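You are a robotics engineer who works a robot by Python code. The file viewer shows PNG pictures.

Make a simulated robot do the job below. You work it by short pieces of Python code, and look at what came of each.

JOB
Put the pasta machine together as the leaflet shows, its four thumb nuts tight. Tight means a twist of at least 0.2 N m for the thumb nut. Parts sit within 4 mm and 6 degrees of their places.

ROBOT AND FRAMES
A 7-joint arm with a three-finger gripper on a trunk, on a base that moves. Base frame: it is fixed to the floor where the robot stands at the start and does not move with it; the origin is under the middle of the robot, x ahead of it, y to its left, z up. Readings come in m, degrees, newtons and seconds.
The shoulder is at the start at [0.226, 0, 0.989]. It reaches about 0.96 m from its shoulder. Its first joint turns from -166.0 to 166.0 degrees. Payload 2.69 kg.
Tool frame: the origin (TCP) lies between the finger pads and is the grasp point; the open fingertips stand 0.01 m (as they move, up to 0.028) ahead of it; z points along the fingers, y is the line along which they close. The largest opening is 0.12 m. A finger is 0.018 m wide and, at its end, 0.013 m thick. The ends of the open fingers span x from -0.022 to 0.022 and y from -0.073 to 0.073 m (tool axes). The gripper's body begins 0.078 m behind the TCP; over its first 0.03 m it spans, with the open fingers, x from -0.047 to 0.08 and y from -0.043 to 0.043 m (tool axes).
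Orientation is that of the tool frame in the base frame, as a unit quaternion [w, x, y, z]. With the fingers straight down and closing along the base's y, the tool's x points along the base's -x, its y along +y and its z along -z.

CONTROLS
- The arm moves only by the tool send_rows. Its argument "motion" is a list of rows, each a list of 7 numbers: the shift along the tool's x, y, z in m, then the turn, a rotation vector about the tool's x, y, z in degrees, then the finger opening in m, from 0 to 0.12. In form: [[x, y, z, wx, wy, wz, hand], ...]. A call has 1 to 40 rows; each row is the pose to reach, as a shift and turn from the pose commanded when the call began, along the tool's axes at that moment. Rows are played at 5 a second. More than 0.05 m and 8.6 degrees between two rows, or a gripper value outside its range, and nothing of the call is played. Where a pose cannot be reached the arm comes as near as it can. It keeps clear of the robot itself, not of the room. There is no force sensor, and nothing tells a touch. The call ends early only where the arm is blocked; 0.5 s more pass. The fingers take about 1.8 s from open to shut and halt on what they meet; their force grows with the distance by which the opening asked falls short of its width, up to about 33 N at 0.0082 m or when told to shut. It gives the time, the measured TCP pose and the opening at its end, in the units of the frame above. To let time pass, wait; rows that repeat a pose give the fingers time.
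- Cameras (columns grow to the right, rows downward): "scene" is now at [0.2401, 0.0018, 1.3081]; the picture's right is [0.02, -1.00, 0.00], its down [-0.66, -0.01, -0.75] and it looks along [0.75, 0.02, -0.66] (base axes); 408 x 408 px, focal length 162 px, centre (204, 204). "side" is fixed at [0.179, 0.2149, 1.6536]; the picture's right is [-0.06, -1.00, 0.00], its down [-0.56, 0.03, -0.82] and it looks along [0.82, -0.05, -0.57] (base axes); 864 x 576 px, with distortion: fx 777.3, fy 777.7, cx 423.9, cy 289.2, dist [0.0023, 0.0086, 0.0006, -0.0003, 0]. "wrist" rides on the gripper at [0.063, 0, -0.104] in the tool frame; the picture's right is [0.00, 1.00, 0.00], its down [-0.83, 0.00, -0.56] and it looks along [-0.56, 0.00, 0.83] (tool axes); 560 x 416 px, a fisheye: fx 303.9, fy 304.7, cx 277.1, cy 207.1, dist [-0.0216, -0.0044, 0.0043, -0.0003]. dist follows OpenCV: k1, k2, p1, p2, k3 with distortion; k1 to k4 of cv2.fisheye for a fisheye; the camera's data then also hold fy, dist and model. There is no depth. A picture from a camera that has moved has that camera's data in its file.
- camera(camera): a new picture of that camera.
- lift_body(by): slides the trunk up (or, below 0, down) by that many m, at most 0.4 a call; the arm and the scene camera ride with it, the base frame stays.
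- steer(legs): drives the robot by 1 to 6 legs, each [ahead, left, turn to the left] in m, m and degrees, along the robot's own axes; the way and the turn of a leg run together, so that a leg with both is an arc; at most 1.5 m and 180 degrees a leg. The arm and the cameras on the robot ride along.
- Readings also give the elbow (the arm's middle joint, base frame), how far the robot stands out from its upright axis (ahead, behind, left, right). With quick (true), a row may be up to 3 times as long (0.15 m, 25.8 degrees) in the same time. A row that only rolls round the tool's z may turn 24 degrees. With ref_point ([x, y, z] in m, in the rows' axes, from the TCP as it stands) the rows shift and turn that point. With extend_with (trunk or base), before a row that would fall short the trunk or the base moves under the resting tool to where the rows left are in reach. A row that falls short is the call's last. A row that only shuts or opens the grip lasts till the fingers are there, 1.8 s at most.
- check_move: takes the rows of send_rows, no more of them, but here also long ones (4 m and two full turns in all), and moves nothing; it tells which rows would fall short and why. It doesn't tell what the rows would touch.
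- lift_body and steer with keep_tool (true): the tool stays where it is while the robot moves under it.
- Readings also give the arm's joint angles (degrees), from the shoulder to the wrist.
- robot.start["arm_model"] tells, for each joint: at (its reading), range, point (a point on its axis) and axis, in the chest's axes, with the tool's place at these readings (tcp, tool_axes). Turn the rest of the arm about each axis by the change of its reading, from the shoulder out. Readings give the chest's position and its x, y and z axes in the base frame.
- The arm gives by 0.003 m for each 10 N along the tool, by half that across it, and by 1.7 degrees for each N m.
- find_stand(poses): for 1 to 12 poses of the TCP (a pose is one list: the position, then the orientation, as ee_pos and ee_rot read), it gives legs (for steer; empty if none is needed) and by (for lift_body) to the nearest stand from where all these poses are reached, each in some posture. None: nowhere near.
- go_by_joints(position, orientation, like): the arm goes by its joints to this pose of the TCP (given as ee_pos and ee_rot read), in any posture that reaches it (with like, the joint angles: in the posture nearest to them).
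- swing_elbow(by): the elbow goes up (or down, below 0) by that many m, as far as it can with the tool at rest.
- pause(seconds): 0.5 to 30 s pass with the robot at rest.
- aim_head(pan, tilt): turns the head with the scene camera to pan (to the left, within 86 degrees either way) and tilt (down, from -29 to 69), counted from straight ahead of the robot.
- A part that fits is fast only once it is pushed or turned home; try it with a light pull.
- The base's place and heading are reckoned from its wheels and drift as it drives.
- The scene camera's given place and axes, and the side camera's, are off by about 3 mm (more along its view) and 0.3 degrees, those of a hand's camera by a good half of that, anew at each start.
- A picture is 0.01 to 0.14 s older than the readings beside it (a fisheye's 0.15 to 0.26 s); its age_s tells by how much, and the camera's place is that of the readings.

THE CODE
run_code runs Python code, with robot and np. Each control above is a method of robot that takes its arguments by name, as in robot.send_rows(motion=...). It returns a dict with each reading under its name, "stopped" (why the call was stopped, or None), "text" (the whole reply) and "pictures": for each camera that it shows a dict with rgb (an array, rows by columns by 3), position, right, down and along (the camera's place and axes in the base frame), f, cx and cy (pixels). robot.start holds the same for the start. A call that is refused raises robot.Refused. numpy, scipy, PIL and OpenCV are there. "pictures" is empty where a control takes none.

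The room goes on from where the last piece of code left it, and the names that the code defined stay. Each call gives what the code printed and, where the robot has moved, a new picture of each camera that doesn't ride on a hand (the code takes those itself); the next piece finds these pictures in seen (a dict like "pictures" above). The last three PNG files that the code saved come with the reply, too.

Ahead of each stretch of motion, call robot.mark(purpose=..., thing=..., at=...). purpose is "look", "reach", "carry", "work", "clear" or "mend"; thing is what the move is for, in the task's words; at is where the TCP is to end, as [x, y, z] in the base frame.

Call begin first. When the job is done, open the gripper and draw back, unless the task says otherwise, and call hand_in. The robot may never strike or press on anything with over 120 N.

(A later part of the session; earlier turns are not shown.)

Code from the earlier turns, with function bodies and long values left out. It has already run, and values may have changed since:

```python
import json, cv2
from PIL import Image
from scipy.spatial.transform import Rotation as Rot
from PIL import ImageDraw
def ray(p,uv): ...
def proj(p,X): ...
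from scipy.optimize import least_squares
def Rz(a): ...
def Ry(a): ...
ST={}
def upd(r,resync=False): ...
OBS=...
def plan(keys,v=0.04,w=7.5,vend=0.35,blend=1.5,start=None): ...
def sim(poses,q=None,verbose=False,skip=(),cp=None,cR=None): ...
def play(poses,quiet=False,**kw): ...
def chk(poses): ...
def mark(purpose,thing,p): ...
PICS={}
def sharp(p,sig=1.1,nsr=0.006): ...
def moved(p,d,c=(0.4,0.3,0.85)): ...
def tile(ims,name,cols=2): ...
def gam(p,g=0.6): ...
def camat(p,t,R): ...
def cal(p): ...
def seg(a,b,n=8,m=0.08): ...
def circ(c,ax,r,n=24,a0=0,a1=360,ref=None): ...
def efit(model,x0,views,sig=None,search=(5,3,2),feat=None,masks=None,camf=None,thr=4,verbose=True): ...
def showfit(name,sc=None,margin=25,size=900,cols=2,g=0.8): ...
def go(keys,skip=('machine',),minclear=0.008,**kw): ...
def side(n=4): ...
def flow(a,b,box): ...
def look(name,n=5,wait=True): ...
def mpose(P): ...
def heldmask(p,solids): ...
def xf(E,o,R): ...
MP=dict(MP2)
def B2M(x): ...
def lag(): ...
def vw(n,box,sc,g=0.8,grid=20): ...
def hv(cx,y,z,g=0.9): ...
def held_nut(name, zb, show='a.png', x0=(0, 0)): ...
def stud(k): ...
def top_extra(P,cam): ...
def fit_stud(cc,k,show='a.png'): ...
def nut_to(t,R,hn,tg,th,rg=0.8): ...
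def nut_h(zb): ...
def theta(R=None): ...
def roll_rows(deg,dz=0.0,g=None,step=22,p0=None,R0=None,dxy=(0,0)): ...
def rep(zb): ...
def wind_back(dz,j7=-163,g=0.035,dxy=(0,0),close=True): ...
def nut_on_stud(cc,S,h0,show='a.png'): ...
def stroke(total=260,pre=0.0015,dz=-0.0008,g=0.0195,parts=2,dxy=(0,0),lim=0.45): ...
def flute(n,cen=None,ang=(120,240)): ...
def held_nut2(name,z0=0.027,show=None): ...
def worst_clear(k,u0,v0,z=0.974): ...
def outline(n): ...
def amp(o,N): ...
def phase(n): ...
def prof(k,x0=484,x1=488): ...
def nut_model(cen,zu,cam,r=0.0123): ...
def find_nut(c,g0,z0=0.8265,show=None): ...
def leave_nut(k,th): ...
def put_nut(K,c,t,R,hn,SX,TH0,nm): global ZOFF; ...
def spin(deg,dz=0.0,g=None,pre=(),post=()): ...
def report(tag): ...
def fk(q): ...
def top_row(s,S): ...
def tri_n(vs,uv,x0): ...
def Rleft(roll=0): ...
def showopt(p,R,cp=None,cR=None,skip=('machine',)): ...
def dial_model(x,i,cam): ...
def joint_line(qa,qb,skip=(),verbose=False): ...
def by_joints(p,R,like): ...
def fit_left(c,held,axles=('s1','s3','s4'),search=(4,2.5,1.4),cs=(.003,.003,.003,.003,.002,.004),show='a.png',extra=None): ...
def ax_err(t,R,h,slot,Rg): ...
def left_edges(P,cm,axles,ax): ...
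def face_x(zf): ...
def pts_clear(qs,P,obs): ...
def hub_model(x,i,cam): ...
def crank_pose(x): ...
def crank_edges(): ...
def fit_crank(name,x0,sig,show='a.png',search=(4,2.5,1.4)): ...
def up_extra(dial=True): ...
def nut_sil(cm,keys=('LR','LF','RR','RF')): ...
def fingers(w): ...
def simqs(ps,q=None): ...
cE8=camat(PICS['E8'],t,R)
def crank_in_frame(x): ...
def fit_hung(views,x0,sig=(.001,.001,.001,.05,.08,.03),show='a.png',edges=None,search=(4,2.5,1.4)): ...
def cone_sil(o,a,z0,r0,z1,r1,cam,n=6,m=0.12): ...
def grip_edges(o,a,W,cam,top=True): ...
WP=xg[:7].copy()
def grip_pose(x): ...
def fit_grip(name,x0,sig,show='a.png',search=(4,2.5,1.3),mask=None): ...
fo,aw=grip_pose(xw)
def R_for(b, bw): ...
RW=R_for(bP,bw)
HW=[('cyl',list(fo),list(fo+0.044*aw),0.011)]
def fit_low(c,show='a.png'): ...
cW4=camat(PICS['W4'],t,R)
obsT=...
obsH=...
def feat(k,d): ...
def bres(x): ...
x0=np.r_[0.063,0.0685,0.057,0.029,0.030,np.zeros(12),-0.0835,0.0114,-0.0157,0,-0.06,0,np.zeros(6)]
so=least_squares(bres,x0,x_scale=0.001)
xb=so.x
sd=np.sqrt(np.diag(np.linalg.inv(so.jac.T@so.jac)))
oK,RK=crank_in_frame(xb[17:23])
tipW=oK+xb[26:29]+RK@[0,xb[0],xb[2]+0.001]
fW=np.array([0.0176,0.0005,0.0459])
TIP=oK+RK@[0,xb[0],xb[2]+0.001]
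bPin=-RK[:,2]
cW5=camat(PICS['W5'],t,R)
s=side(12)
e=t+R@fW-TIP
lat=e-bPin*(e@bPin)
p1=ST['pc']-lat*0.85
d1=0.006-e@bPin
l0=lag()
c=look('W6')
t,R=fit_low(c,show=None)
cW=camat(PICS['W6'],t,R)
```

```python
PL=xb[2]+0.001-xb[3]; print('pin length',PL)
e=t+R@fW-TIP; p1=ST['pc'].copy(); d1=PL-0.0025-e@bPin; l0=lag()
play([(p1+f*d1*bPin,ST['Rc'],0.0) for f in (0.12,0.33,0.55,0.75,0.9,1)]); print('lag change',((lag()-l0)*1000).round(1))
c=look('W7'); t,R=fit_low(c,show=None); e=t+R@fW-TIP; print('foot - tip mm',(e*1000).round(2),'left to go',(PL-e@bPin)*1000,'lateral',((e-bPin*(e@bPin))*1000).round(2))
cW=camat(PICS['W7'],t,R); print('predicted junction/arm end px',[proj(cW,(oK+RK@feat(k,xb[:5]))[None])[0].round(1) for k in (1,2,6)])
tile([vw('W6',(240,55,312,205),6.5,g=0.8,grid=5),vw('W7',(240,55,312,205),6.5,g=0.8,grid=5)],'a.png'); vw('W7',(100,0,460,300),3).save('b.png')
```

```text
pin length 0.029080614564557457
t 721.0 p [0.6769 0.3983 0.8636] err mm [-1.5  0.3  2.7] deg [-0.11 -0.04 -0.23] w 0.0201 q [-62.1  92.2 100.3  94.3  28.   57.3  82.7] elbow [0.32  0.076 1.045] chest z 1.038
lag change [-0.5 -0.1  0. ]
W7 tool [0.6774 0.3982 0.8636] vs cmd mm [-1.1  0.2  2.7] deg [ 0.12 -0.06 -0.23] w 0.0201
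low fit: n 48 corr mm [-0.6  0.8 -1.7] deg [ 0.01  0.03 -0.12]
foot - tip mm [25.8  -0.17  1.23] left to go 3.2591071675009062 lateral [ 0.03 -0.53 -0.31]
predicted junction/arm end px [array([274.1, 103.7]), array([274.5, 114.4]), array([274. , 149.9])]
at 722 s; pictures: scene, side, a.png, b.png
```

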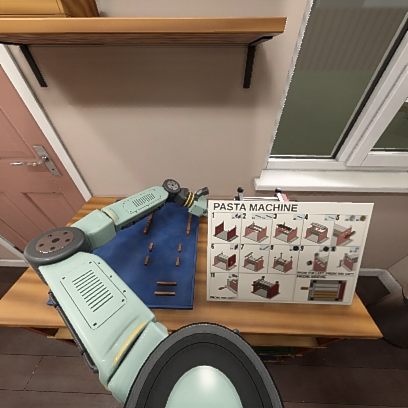

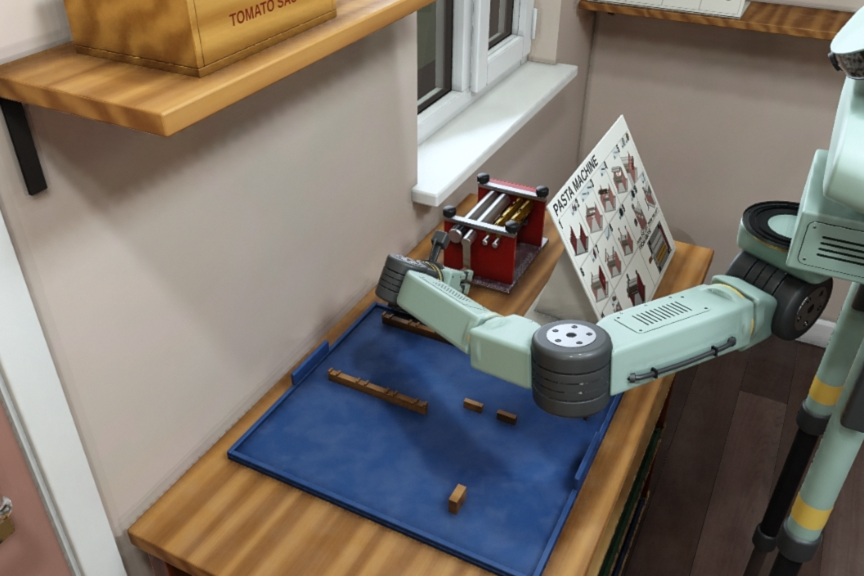

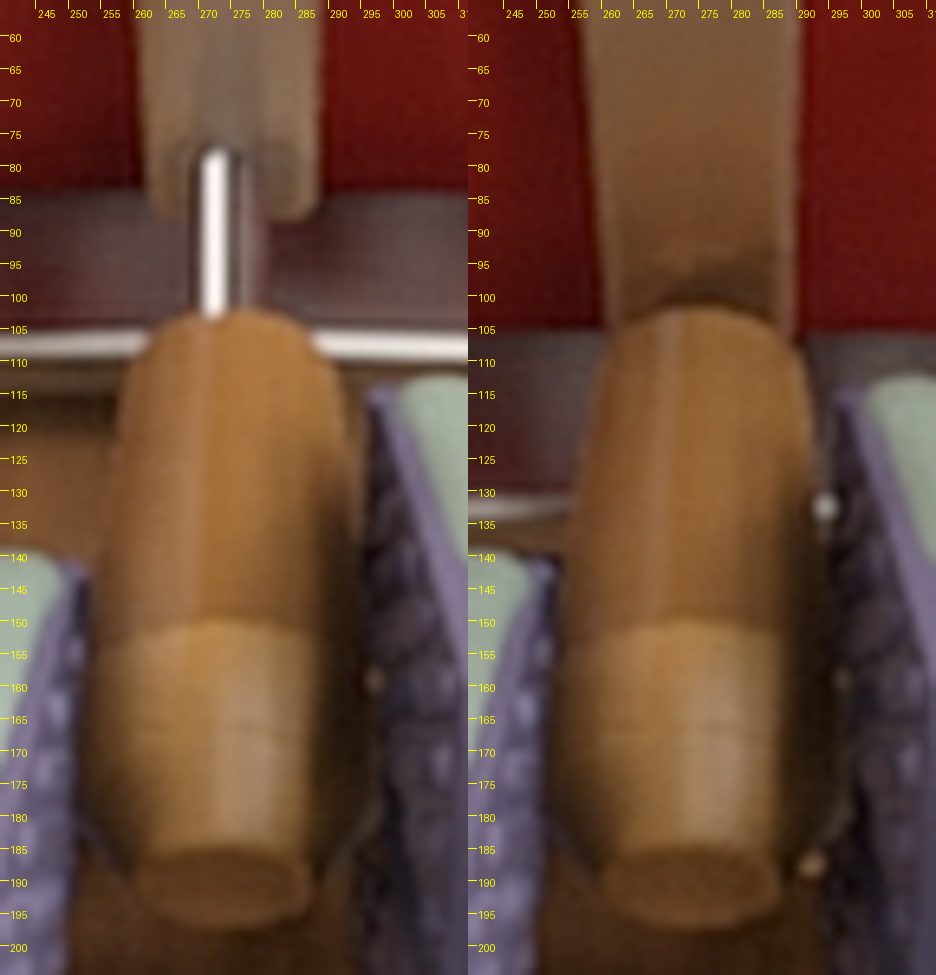

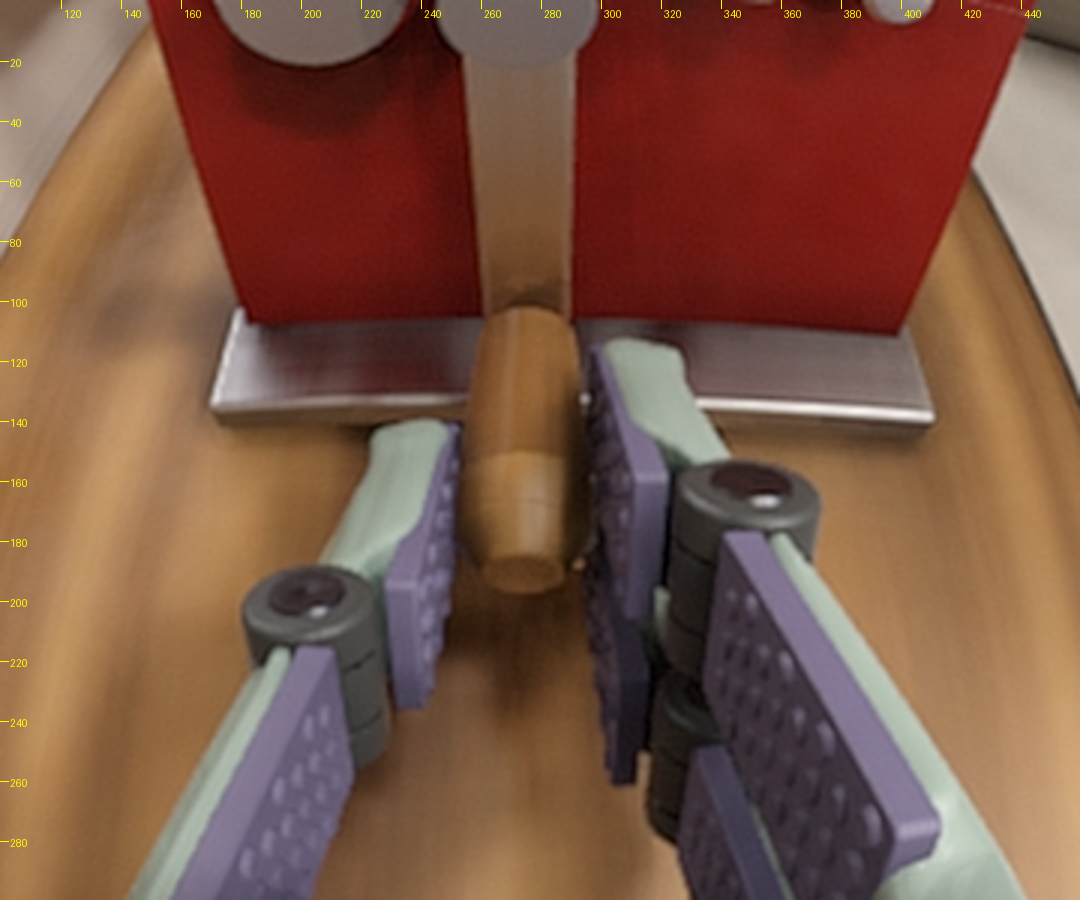

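```python
p1=ST['pc']+[0,0.0003,0]; l0=lag()
play([(p1+d*bPin,ST['Rc'],0.0) for d in (0.0015,0.003,0.0042)]); print('lag change',((lag()-l0)*1000).round(1))
c=look('W8'); t,R=fit_low(c,show=None); e=t+R@fW-TIP; print('foot - tip mm',(e*1000).round(2),'left to go',(PL-e@bPin)*1000,'lateral',((e-bPin*(e@bPin))*1000).round(2))
tile([vw('W7',(245,70,305,130),11,g=0.7,grid=5),vw('W8',(245,70,305,130),11,g=0.7,grid=5)],'a.png'); vw('W8',(100,0,460,300),3).save('b.png')
```

```text
t 722.3 p [0.6808 0.3974 0.8642] err mm [-1.8 -1.   3.1] deg [-0.11 -0.04 -0.23] w 0.0201 q [-61.8  92.3 100.3  94.5  28.1  56.9  82.4] elbow [0.321 0.077 1.046] chest z 1.038
lag change [-0.6 -1.2  0.2]
W8 tool [0.6807 0.398  0.8636] vs cmd mm [-2.  -0.3  2.5] deg [ 0.1  -0.06 -0.13] w 0.0201
low fit: n 42 corr mm [-0.6  1.2 -1.4] deg [ 0.04  0.03 -0.18]
foot - tip mm [29.01  0.11  1.51] left to go 0.03182605272077435 lateral [ 0.02 -0.3  -0.22]
at 723 s; pictures: scene, side, a.png, b.png
```

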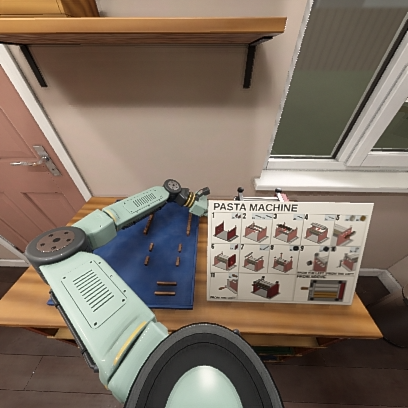

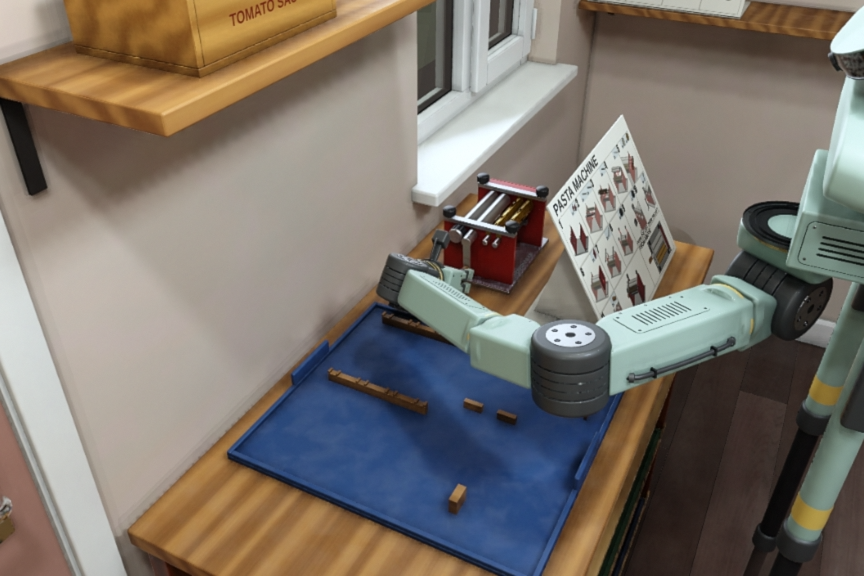

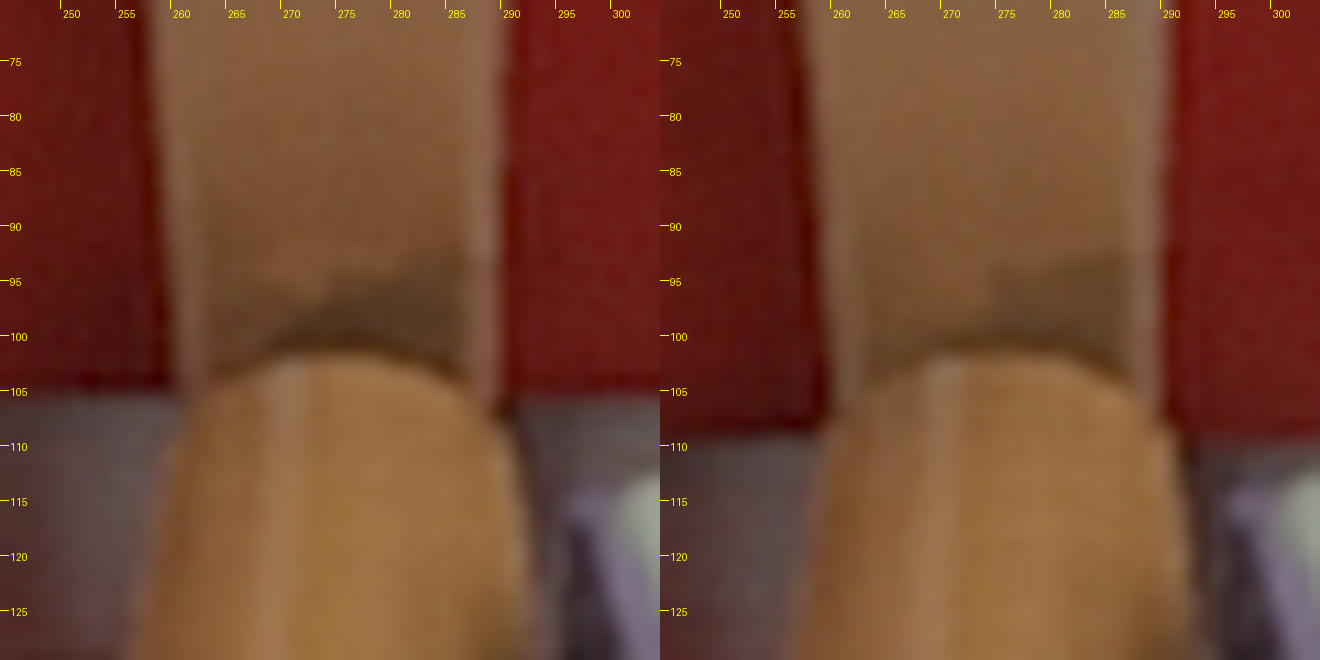

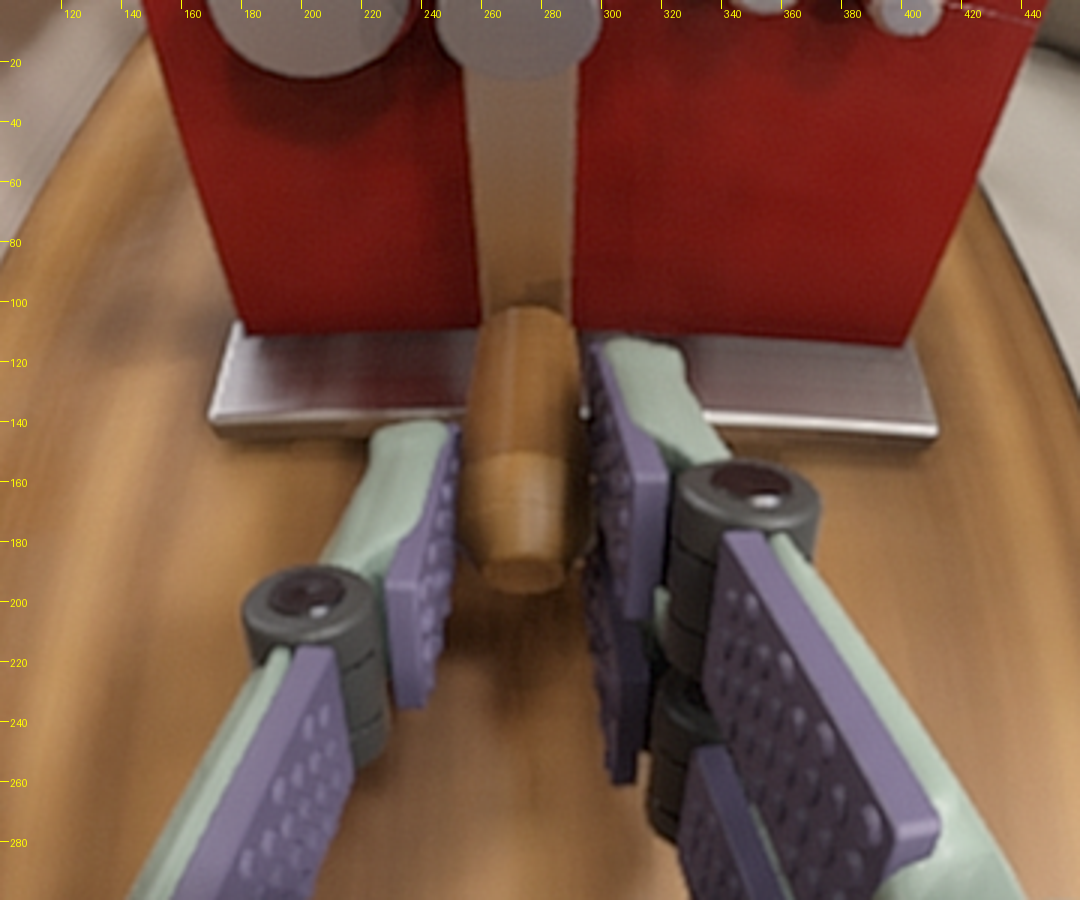

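```python
p1=ST['pc'].copy(); z_=ST['Rc'][:,2]; PE=np.array([0.545,0.385,0.965]); RE_=Ry(12)@Rleft(-90)
ps=[(p1,ST['Rc'],0.032)]
ps+=plan([(p1-0.04*z_+[0,0,0.004],None,0.034,0.6),(PE,RE_,0.06)],v=0.035,blend=1.2,start=ps[-1])
qs=simqs(ps); print(len(ps),sim(ps,skip=('machine','wgrip')),chk(ps))
OB6={'g':(np.array([0.707,0.399,0.853]),np.eye(3),np.array([0.022,0.011,0.012])),'bench':OBS['bench'],'rack':OBS['rack']}
print([pts_clear([q],fingers(p[2]),OB6)[:2] for q,p in zip(qs,ps)])
mark('clear','wooden grip',PE)
if play(ps):
    c=look('F1',n=8); vw('F1',(170,30,390,250),5).save('a.png')
    s=side(12); PICS['S_f']=s; vw(s,(425,165,565,300),7.5).save('b.png')
```

```text
10 (array([-71.2914,  87.3109,  90.432 ,  80.8322,  14.6154,  81.0496,  88.9709]), np.float64(0.0), (0.03, 'hand-rack', 0)) every row is in reach
[(0.004, 'g'), (0.004, 'g'), (0.005, 'g'), (0.007, 'g'), (0.029, 'g'), (0.058, 'g'), (0.07, 'rack'), (0.081, 'rack'), (0.09, 'rack'), (0.092, 'rack')]
t 725.5 p [0.5441 0.3825 0.9681] err mm [-0.9 -2.5  3.1] deg [-0.06 -0.05  0.13] w 0.0591 q [-71.6  87.6  90.4  81.3  14.3  80.8  88.8] elbow [0.29  0.021 1.023] chest z 1.038
F1 tool [0.5447 0.3836 0.9672] vs cmd mm [-0.3 -1.4  2.2] deg [-0.    0.12  0.03] w 0.0591
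at 726 s; pictures: scene, side, a.png, b.png
```

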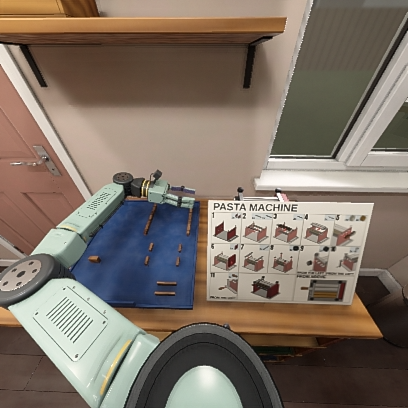

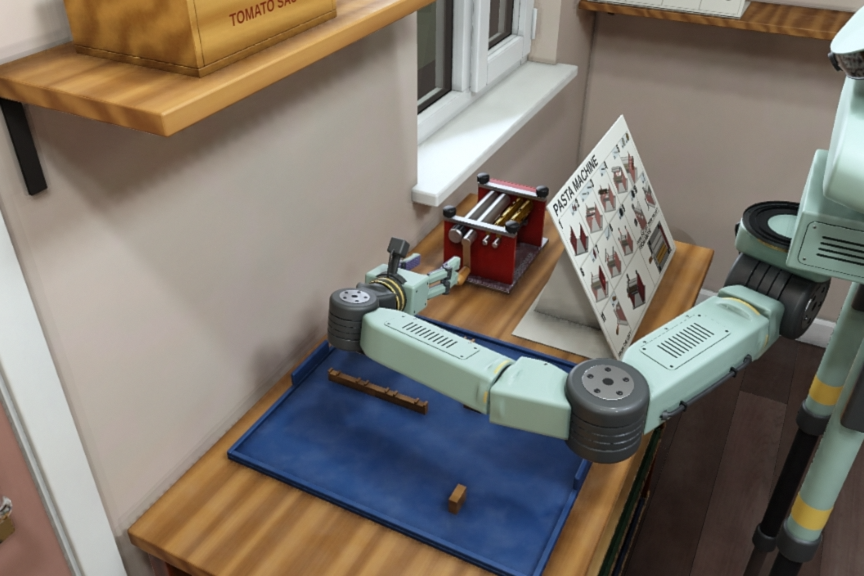

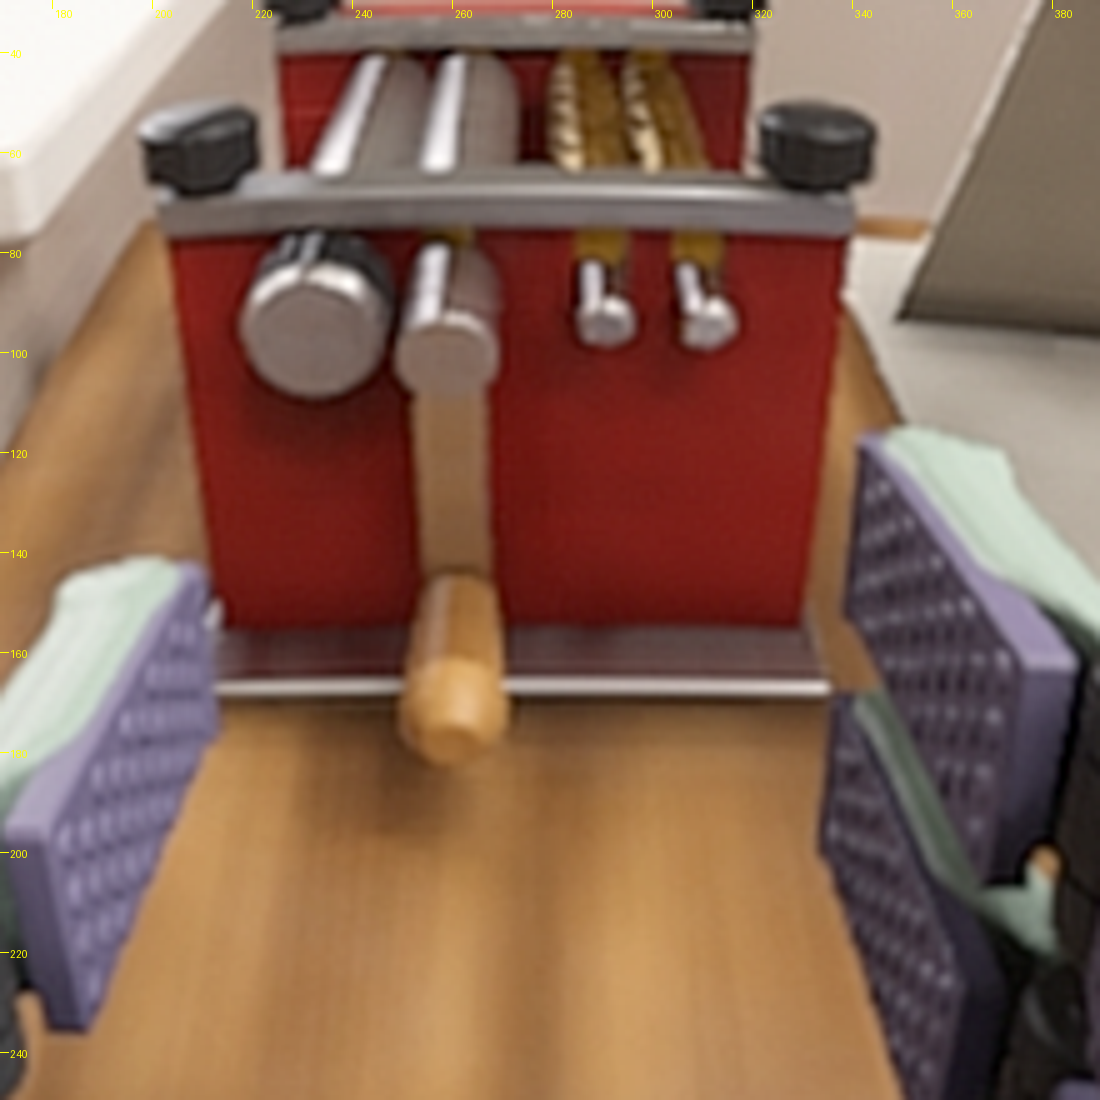

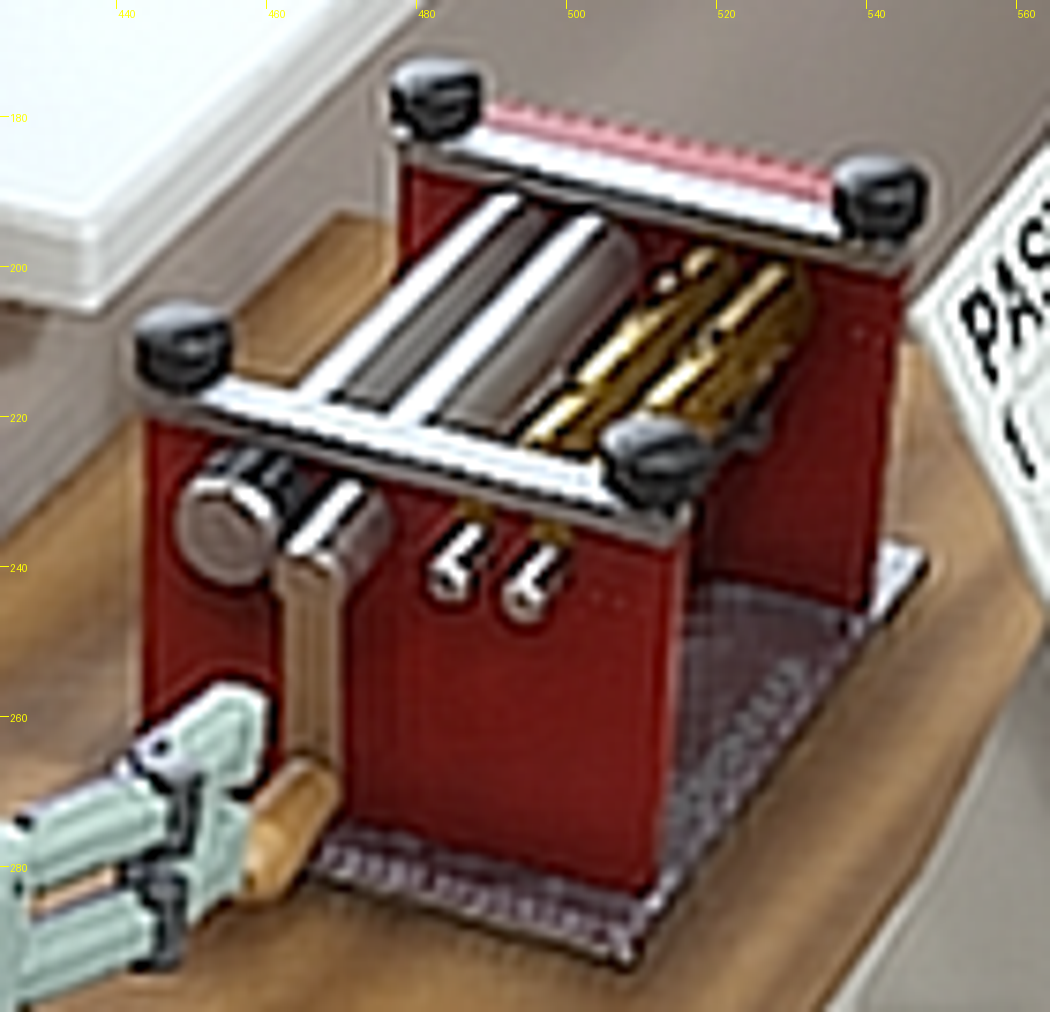

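```python
cm=B2M(c['position'])
t,R=fit_left(c,[],axles=('s3','s4'),extra=np.vstack([up_extra(),nut_sil(cm,('LR','LF'))]),cs=(.003,.003,.003,.003,.002,.003),show=None); cF=camat(PICS['F1'],t,R)
o_,R_=mpose(MP)
def allmodel(x,i,cam):
    oc,Rc_=crank_in_frame(x[:6]); E=[xf(np.vstack([circ([0,0,0.0298],[0,0,1],0.0098,12,-110,110,ref=[0,-1,0]),circ([0,0,0.0003],[0,0,1],0.0098,8,-60,60,ref=[0,-1,0]),seg([0.007,0.014,0.029],[0.007,0.05,0.029],8),seg([-0.007,0.014,0.029],[-0.007,0.05,0.029],8)]),oc,Rc_)]
    a=Rc_@Rot.from_rotvec([x[9],x[10],0]).as_matrix()[:,2]; og=oc+Rc_@(np.array([0,0.0625,0.0296])+x[6:9]); E.append(grip_edges(og,a,WP,cam))
    E.append(xf(circ(x[11:14],[1,0,0],0.0140,14,-100,100,ref=[0,0,-1]),o_,R_)); E.append(xf(circ(x[11:14]+[0.005,0,0],[1,0,0],0.0140,8,-50,50,ref=[0,0,1]),o_,R_))
    return np.vstack(E)
x0=np.r_[xb[17:23],0,0.0005,0.0005,-0.02,0,-0.1028,0.0372,-0.0165]
xa=efit(allmodel,x0,[cF],[.001,.001,.0006,.03,.02,.02,.0006,.0006,.003,.04,.03,.003,.001,.0006],search=(2.5,1.6,1.2),masks=[None],thr=3,verbose=False); showfit('a.png',margin=10,size=1000)
print('crank face mm',(xa[:3]*1000).round(1),'turn deg',np.degrees(xa[3:6]).round(1)); print('grip off its seat mm',(xa[6:9]*1000).round(1),'tilt on pin',np.degrees(xa[9:11]).round(1)); print('dial cap',(xa[11:14]*1000).round(1))
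upd(robot.pause(seconds=8)); look('F2',n=8,wait=False)
ref=flow(PICS['F1']['rgb'],PICS['F2']['rgb'],(280,76,345,105))
for nm,bx in (('dial',(215,74,248,112)),('hub',(248,76,272,112)),('grip',(246,142,275,186))): print(nm,'moved px',(flow(PICS['F1']['rgb'],PICS['F2']['rgb'],bx)-ref).round(2))
s2=side(8); print('leaflet moved px',flow(PICS['S_m3']['rgb'],s2['rgb'],(590,130,650,230)),'frame',flow(PICS['S_m3']['rgb'],s2['rgb'],(525,182,552,200)))
# the leaflet's view from above, for comparison
vw('L1',(205,0,375,75),7,g=1.0,grid=10).rotate(180).save('b.png')
```

```text
left fit: n 143 corr mm [-0.5  1.6 -0.8] deg [-0.07 -0.02 -0.23] tool in frame [-0.2934 -0.0038  0.0322]
crank face mm [-83.5  11.9 -15.2] turn deg [-0.7 -2.7  1.1]
grip off its seat mm [-0.3  0.3 -0.9] tilt on pin [-1.4  1.4]
dial cap [-102.9   38.7  -16.4]
F2 tool [0.5447 0.3836 0.9671] vs cmd mm [-0.3 -1.4  2.1] deg [-0.    0.13  0.04] w 0.0591
dial moved px [0.24 0.02]
hub moved px [-0.17 -0.2 ]
grip moved px [-0.09  0.02]
leaflet moved px [-0.   -0.01] frame [ 0.11 -0.01]
at 734 s; pictures: scene, side, a.png, b.png
```

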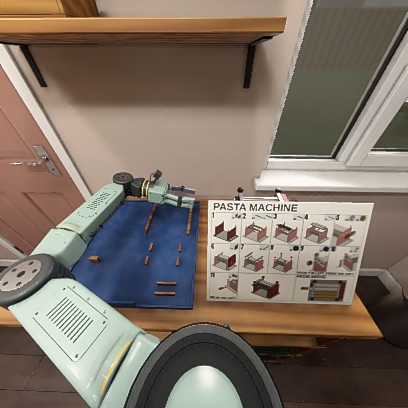

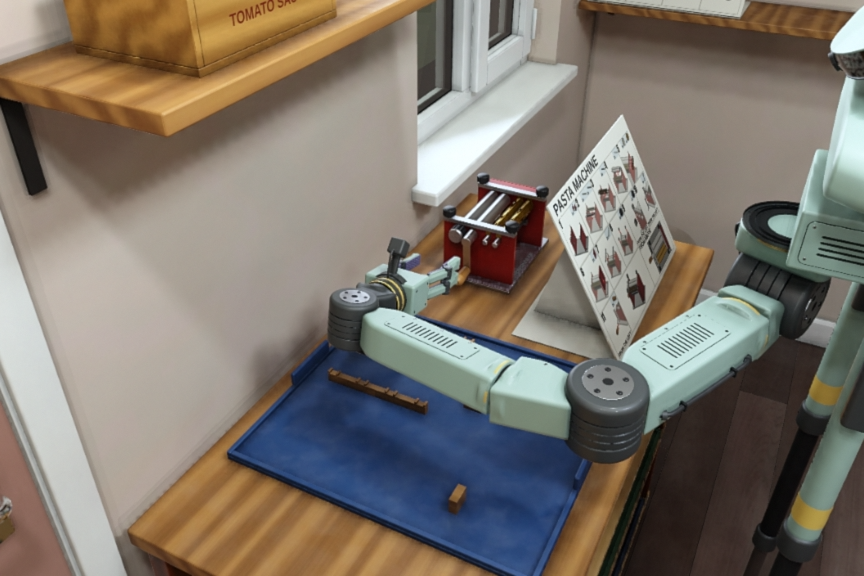

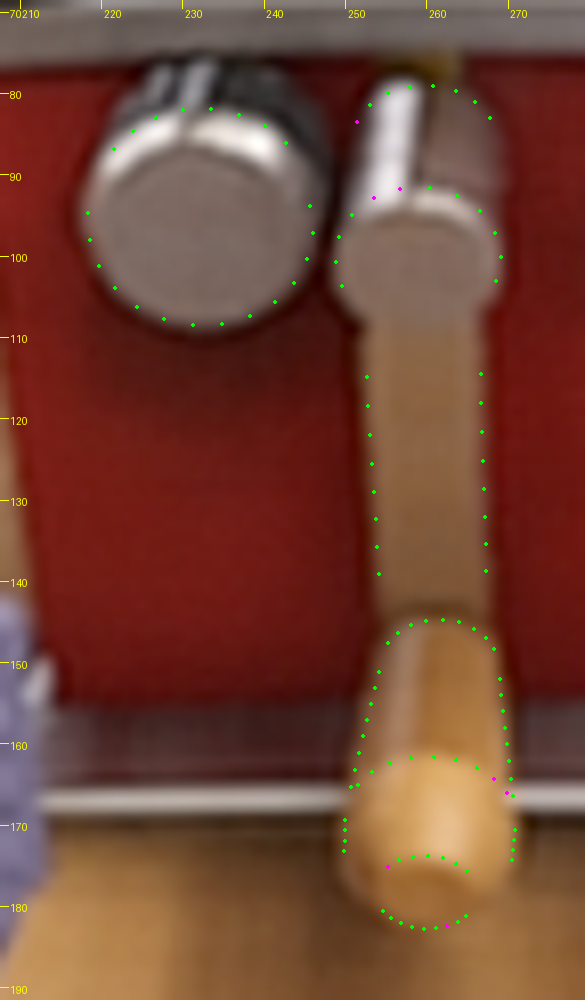

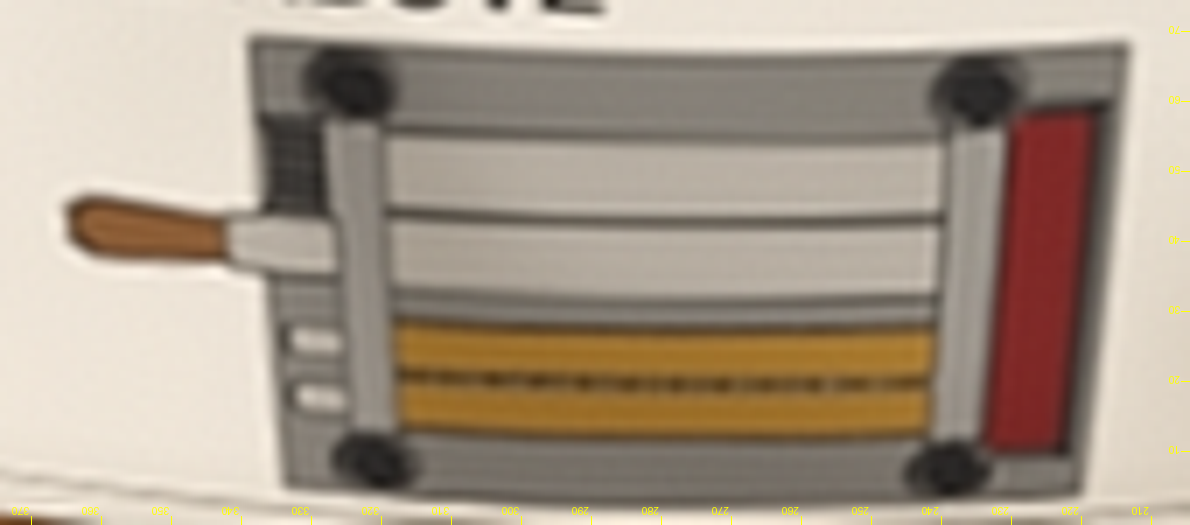

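```python
cL=cal('L1'); lo,lR,lh=OBS['leaf']; nrm=lR[:,1]; upv=lR[:,2]; print(lR)
def onleaf(u):
    d=ray(cL,u); o=cL['position']; return o+d*(((lo-0.003*nrm)-o)@nrm)/(d@nrm)
nuts={'LR':(324.3,62.0),'RR':(235.3,61.2),'LF':(321.4,7.9),'RF':(238.8,7.2)}
XY={k:onleaf(u) for k,u in nuts.items()}
A=np.array([[ (X-lo)@lR[:,0],(X-lo)@upv] for X in XY.values()],np.float32); Bm=np.array([stud(k)[:2] for k in XY],np.float32)
Hm=cv2.getPerspectiveTransform(Bm,A); print(A, np.linalg.norm(A[0]-A[1])/0.1568,np.linalg.norm(A[0]-A[2])/0.126)
res=0.0002; xs=np.arange(-0.17,0.125,res); ys=np.arange(0.085,-0.085,-res); G_=np.stack(np.meshgrid(xs,ys),-1).reshape(-1,1,2).astype(np.float32)
P_=cv2.perspectiveTransform(G_,Hm)[:,0]; X=lo-0.003*nrm+P_[:,:1]*lR[:,0]+P_[:,1:]*upv
uv=proj(cL,X).reshape(len(ys),len(xs),2).astype(np.float32); im=Image.fromarray(cv2.remap(gam(sharp(cL,1.0,0.012),0.9)['rgb'],uv[...,0],uv[...,1],cv2.INTER_CUBIC)); d=ImageDraw.Draw(im)
for xv in np.arange(-0.17,0.125,0.01): X_=(xv+0.17)/res; d.line([(X_,0),(X_,12)],fill=(0,0,255)); d.text((X_+2,10),'%d'%round(xv*1000),fill=(0,0,255))
for xv,y0,y1 in ((-0.1029,0.05,0.026),(-0.1133,0.02,0.003),(-0.1015,-0.015,-0.045),(-0.157,0.02,0.003)): X_=(xv+0.17)/res; d.line([(X_,(0.085-y0)/res),(X_,(0.085-y1)/res)],fill=(0,255,0))
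im.save('a.png')
```

```text
[[ 1.    -0.     0.   ]
 [ 0.     0.866  0.5  ]
 [-0.    -0.5    0.866]]
[[ 0.0991 -0.0748]
 [ 0.169  -0.0745]
 [ 0.0987 -0.1315]
 [ 0.1695 -0.1311]] 0.4455217 0.4501943
at 734 s; pictures: a.png
```

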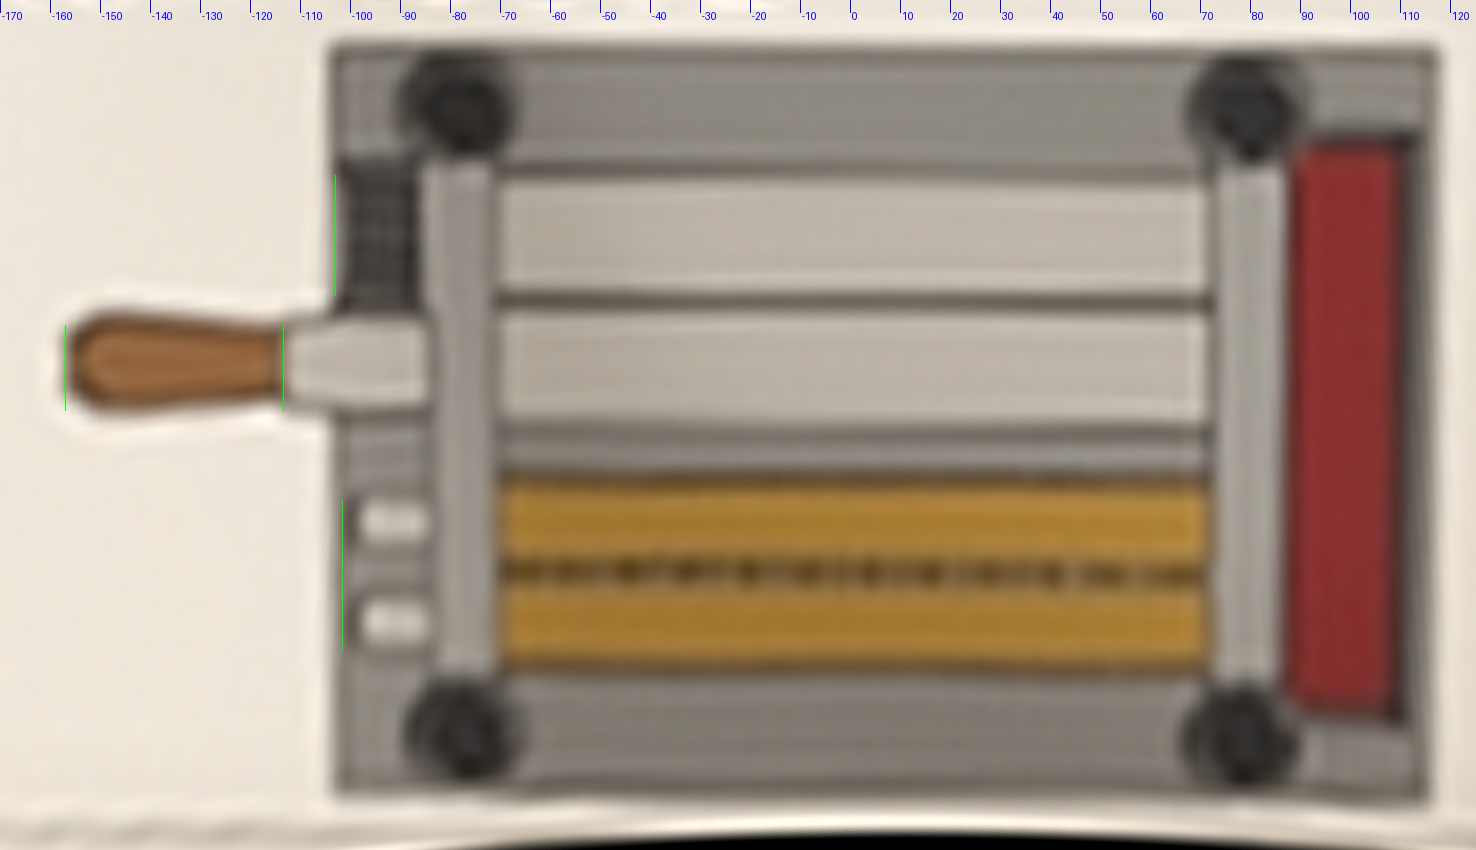

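Request:
hand_in()

```text
Handed in.
```

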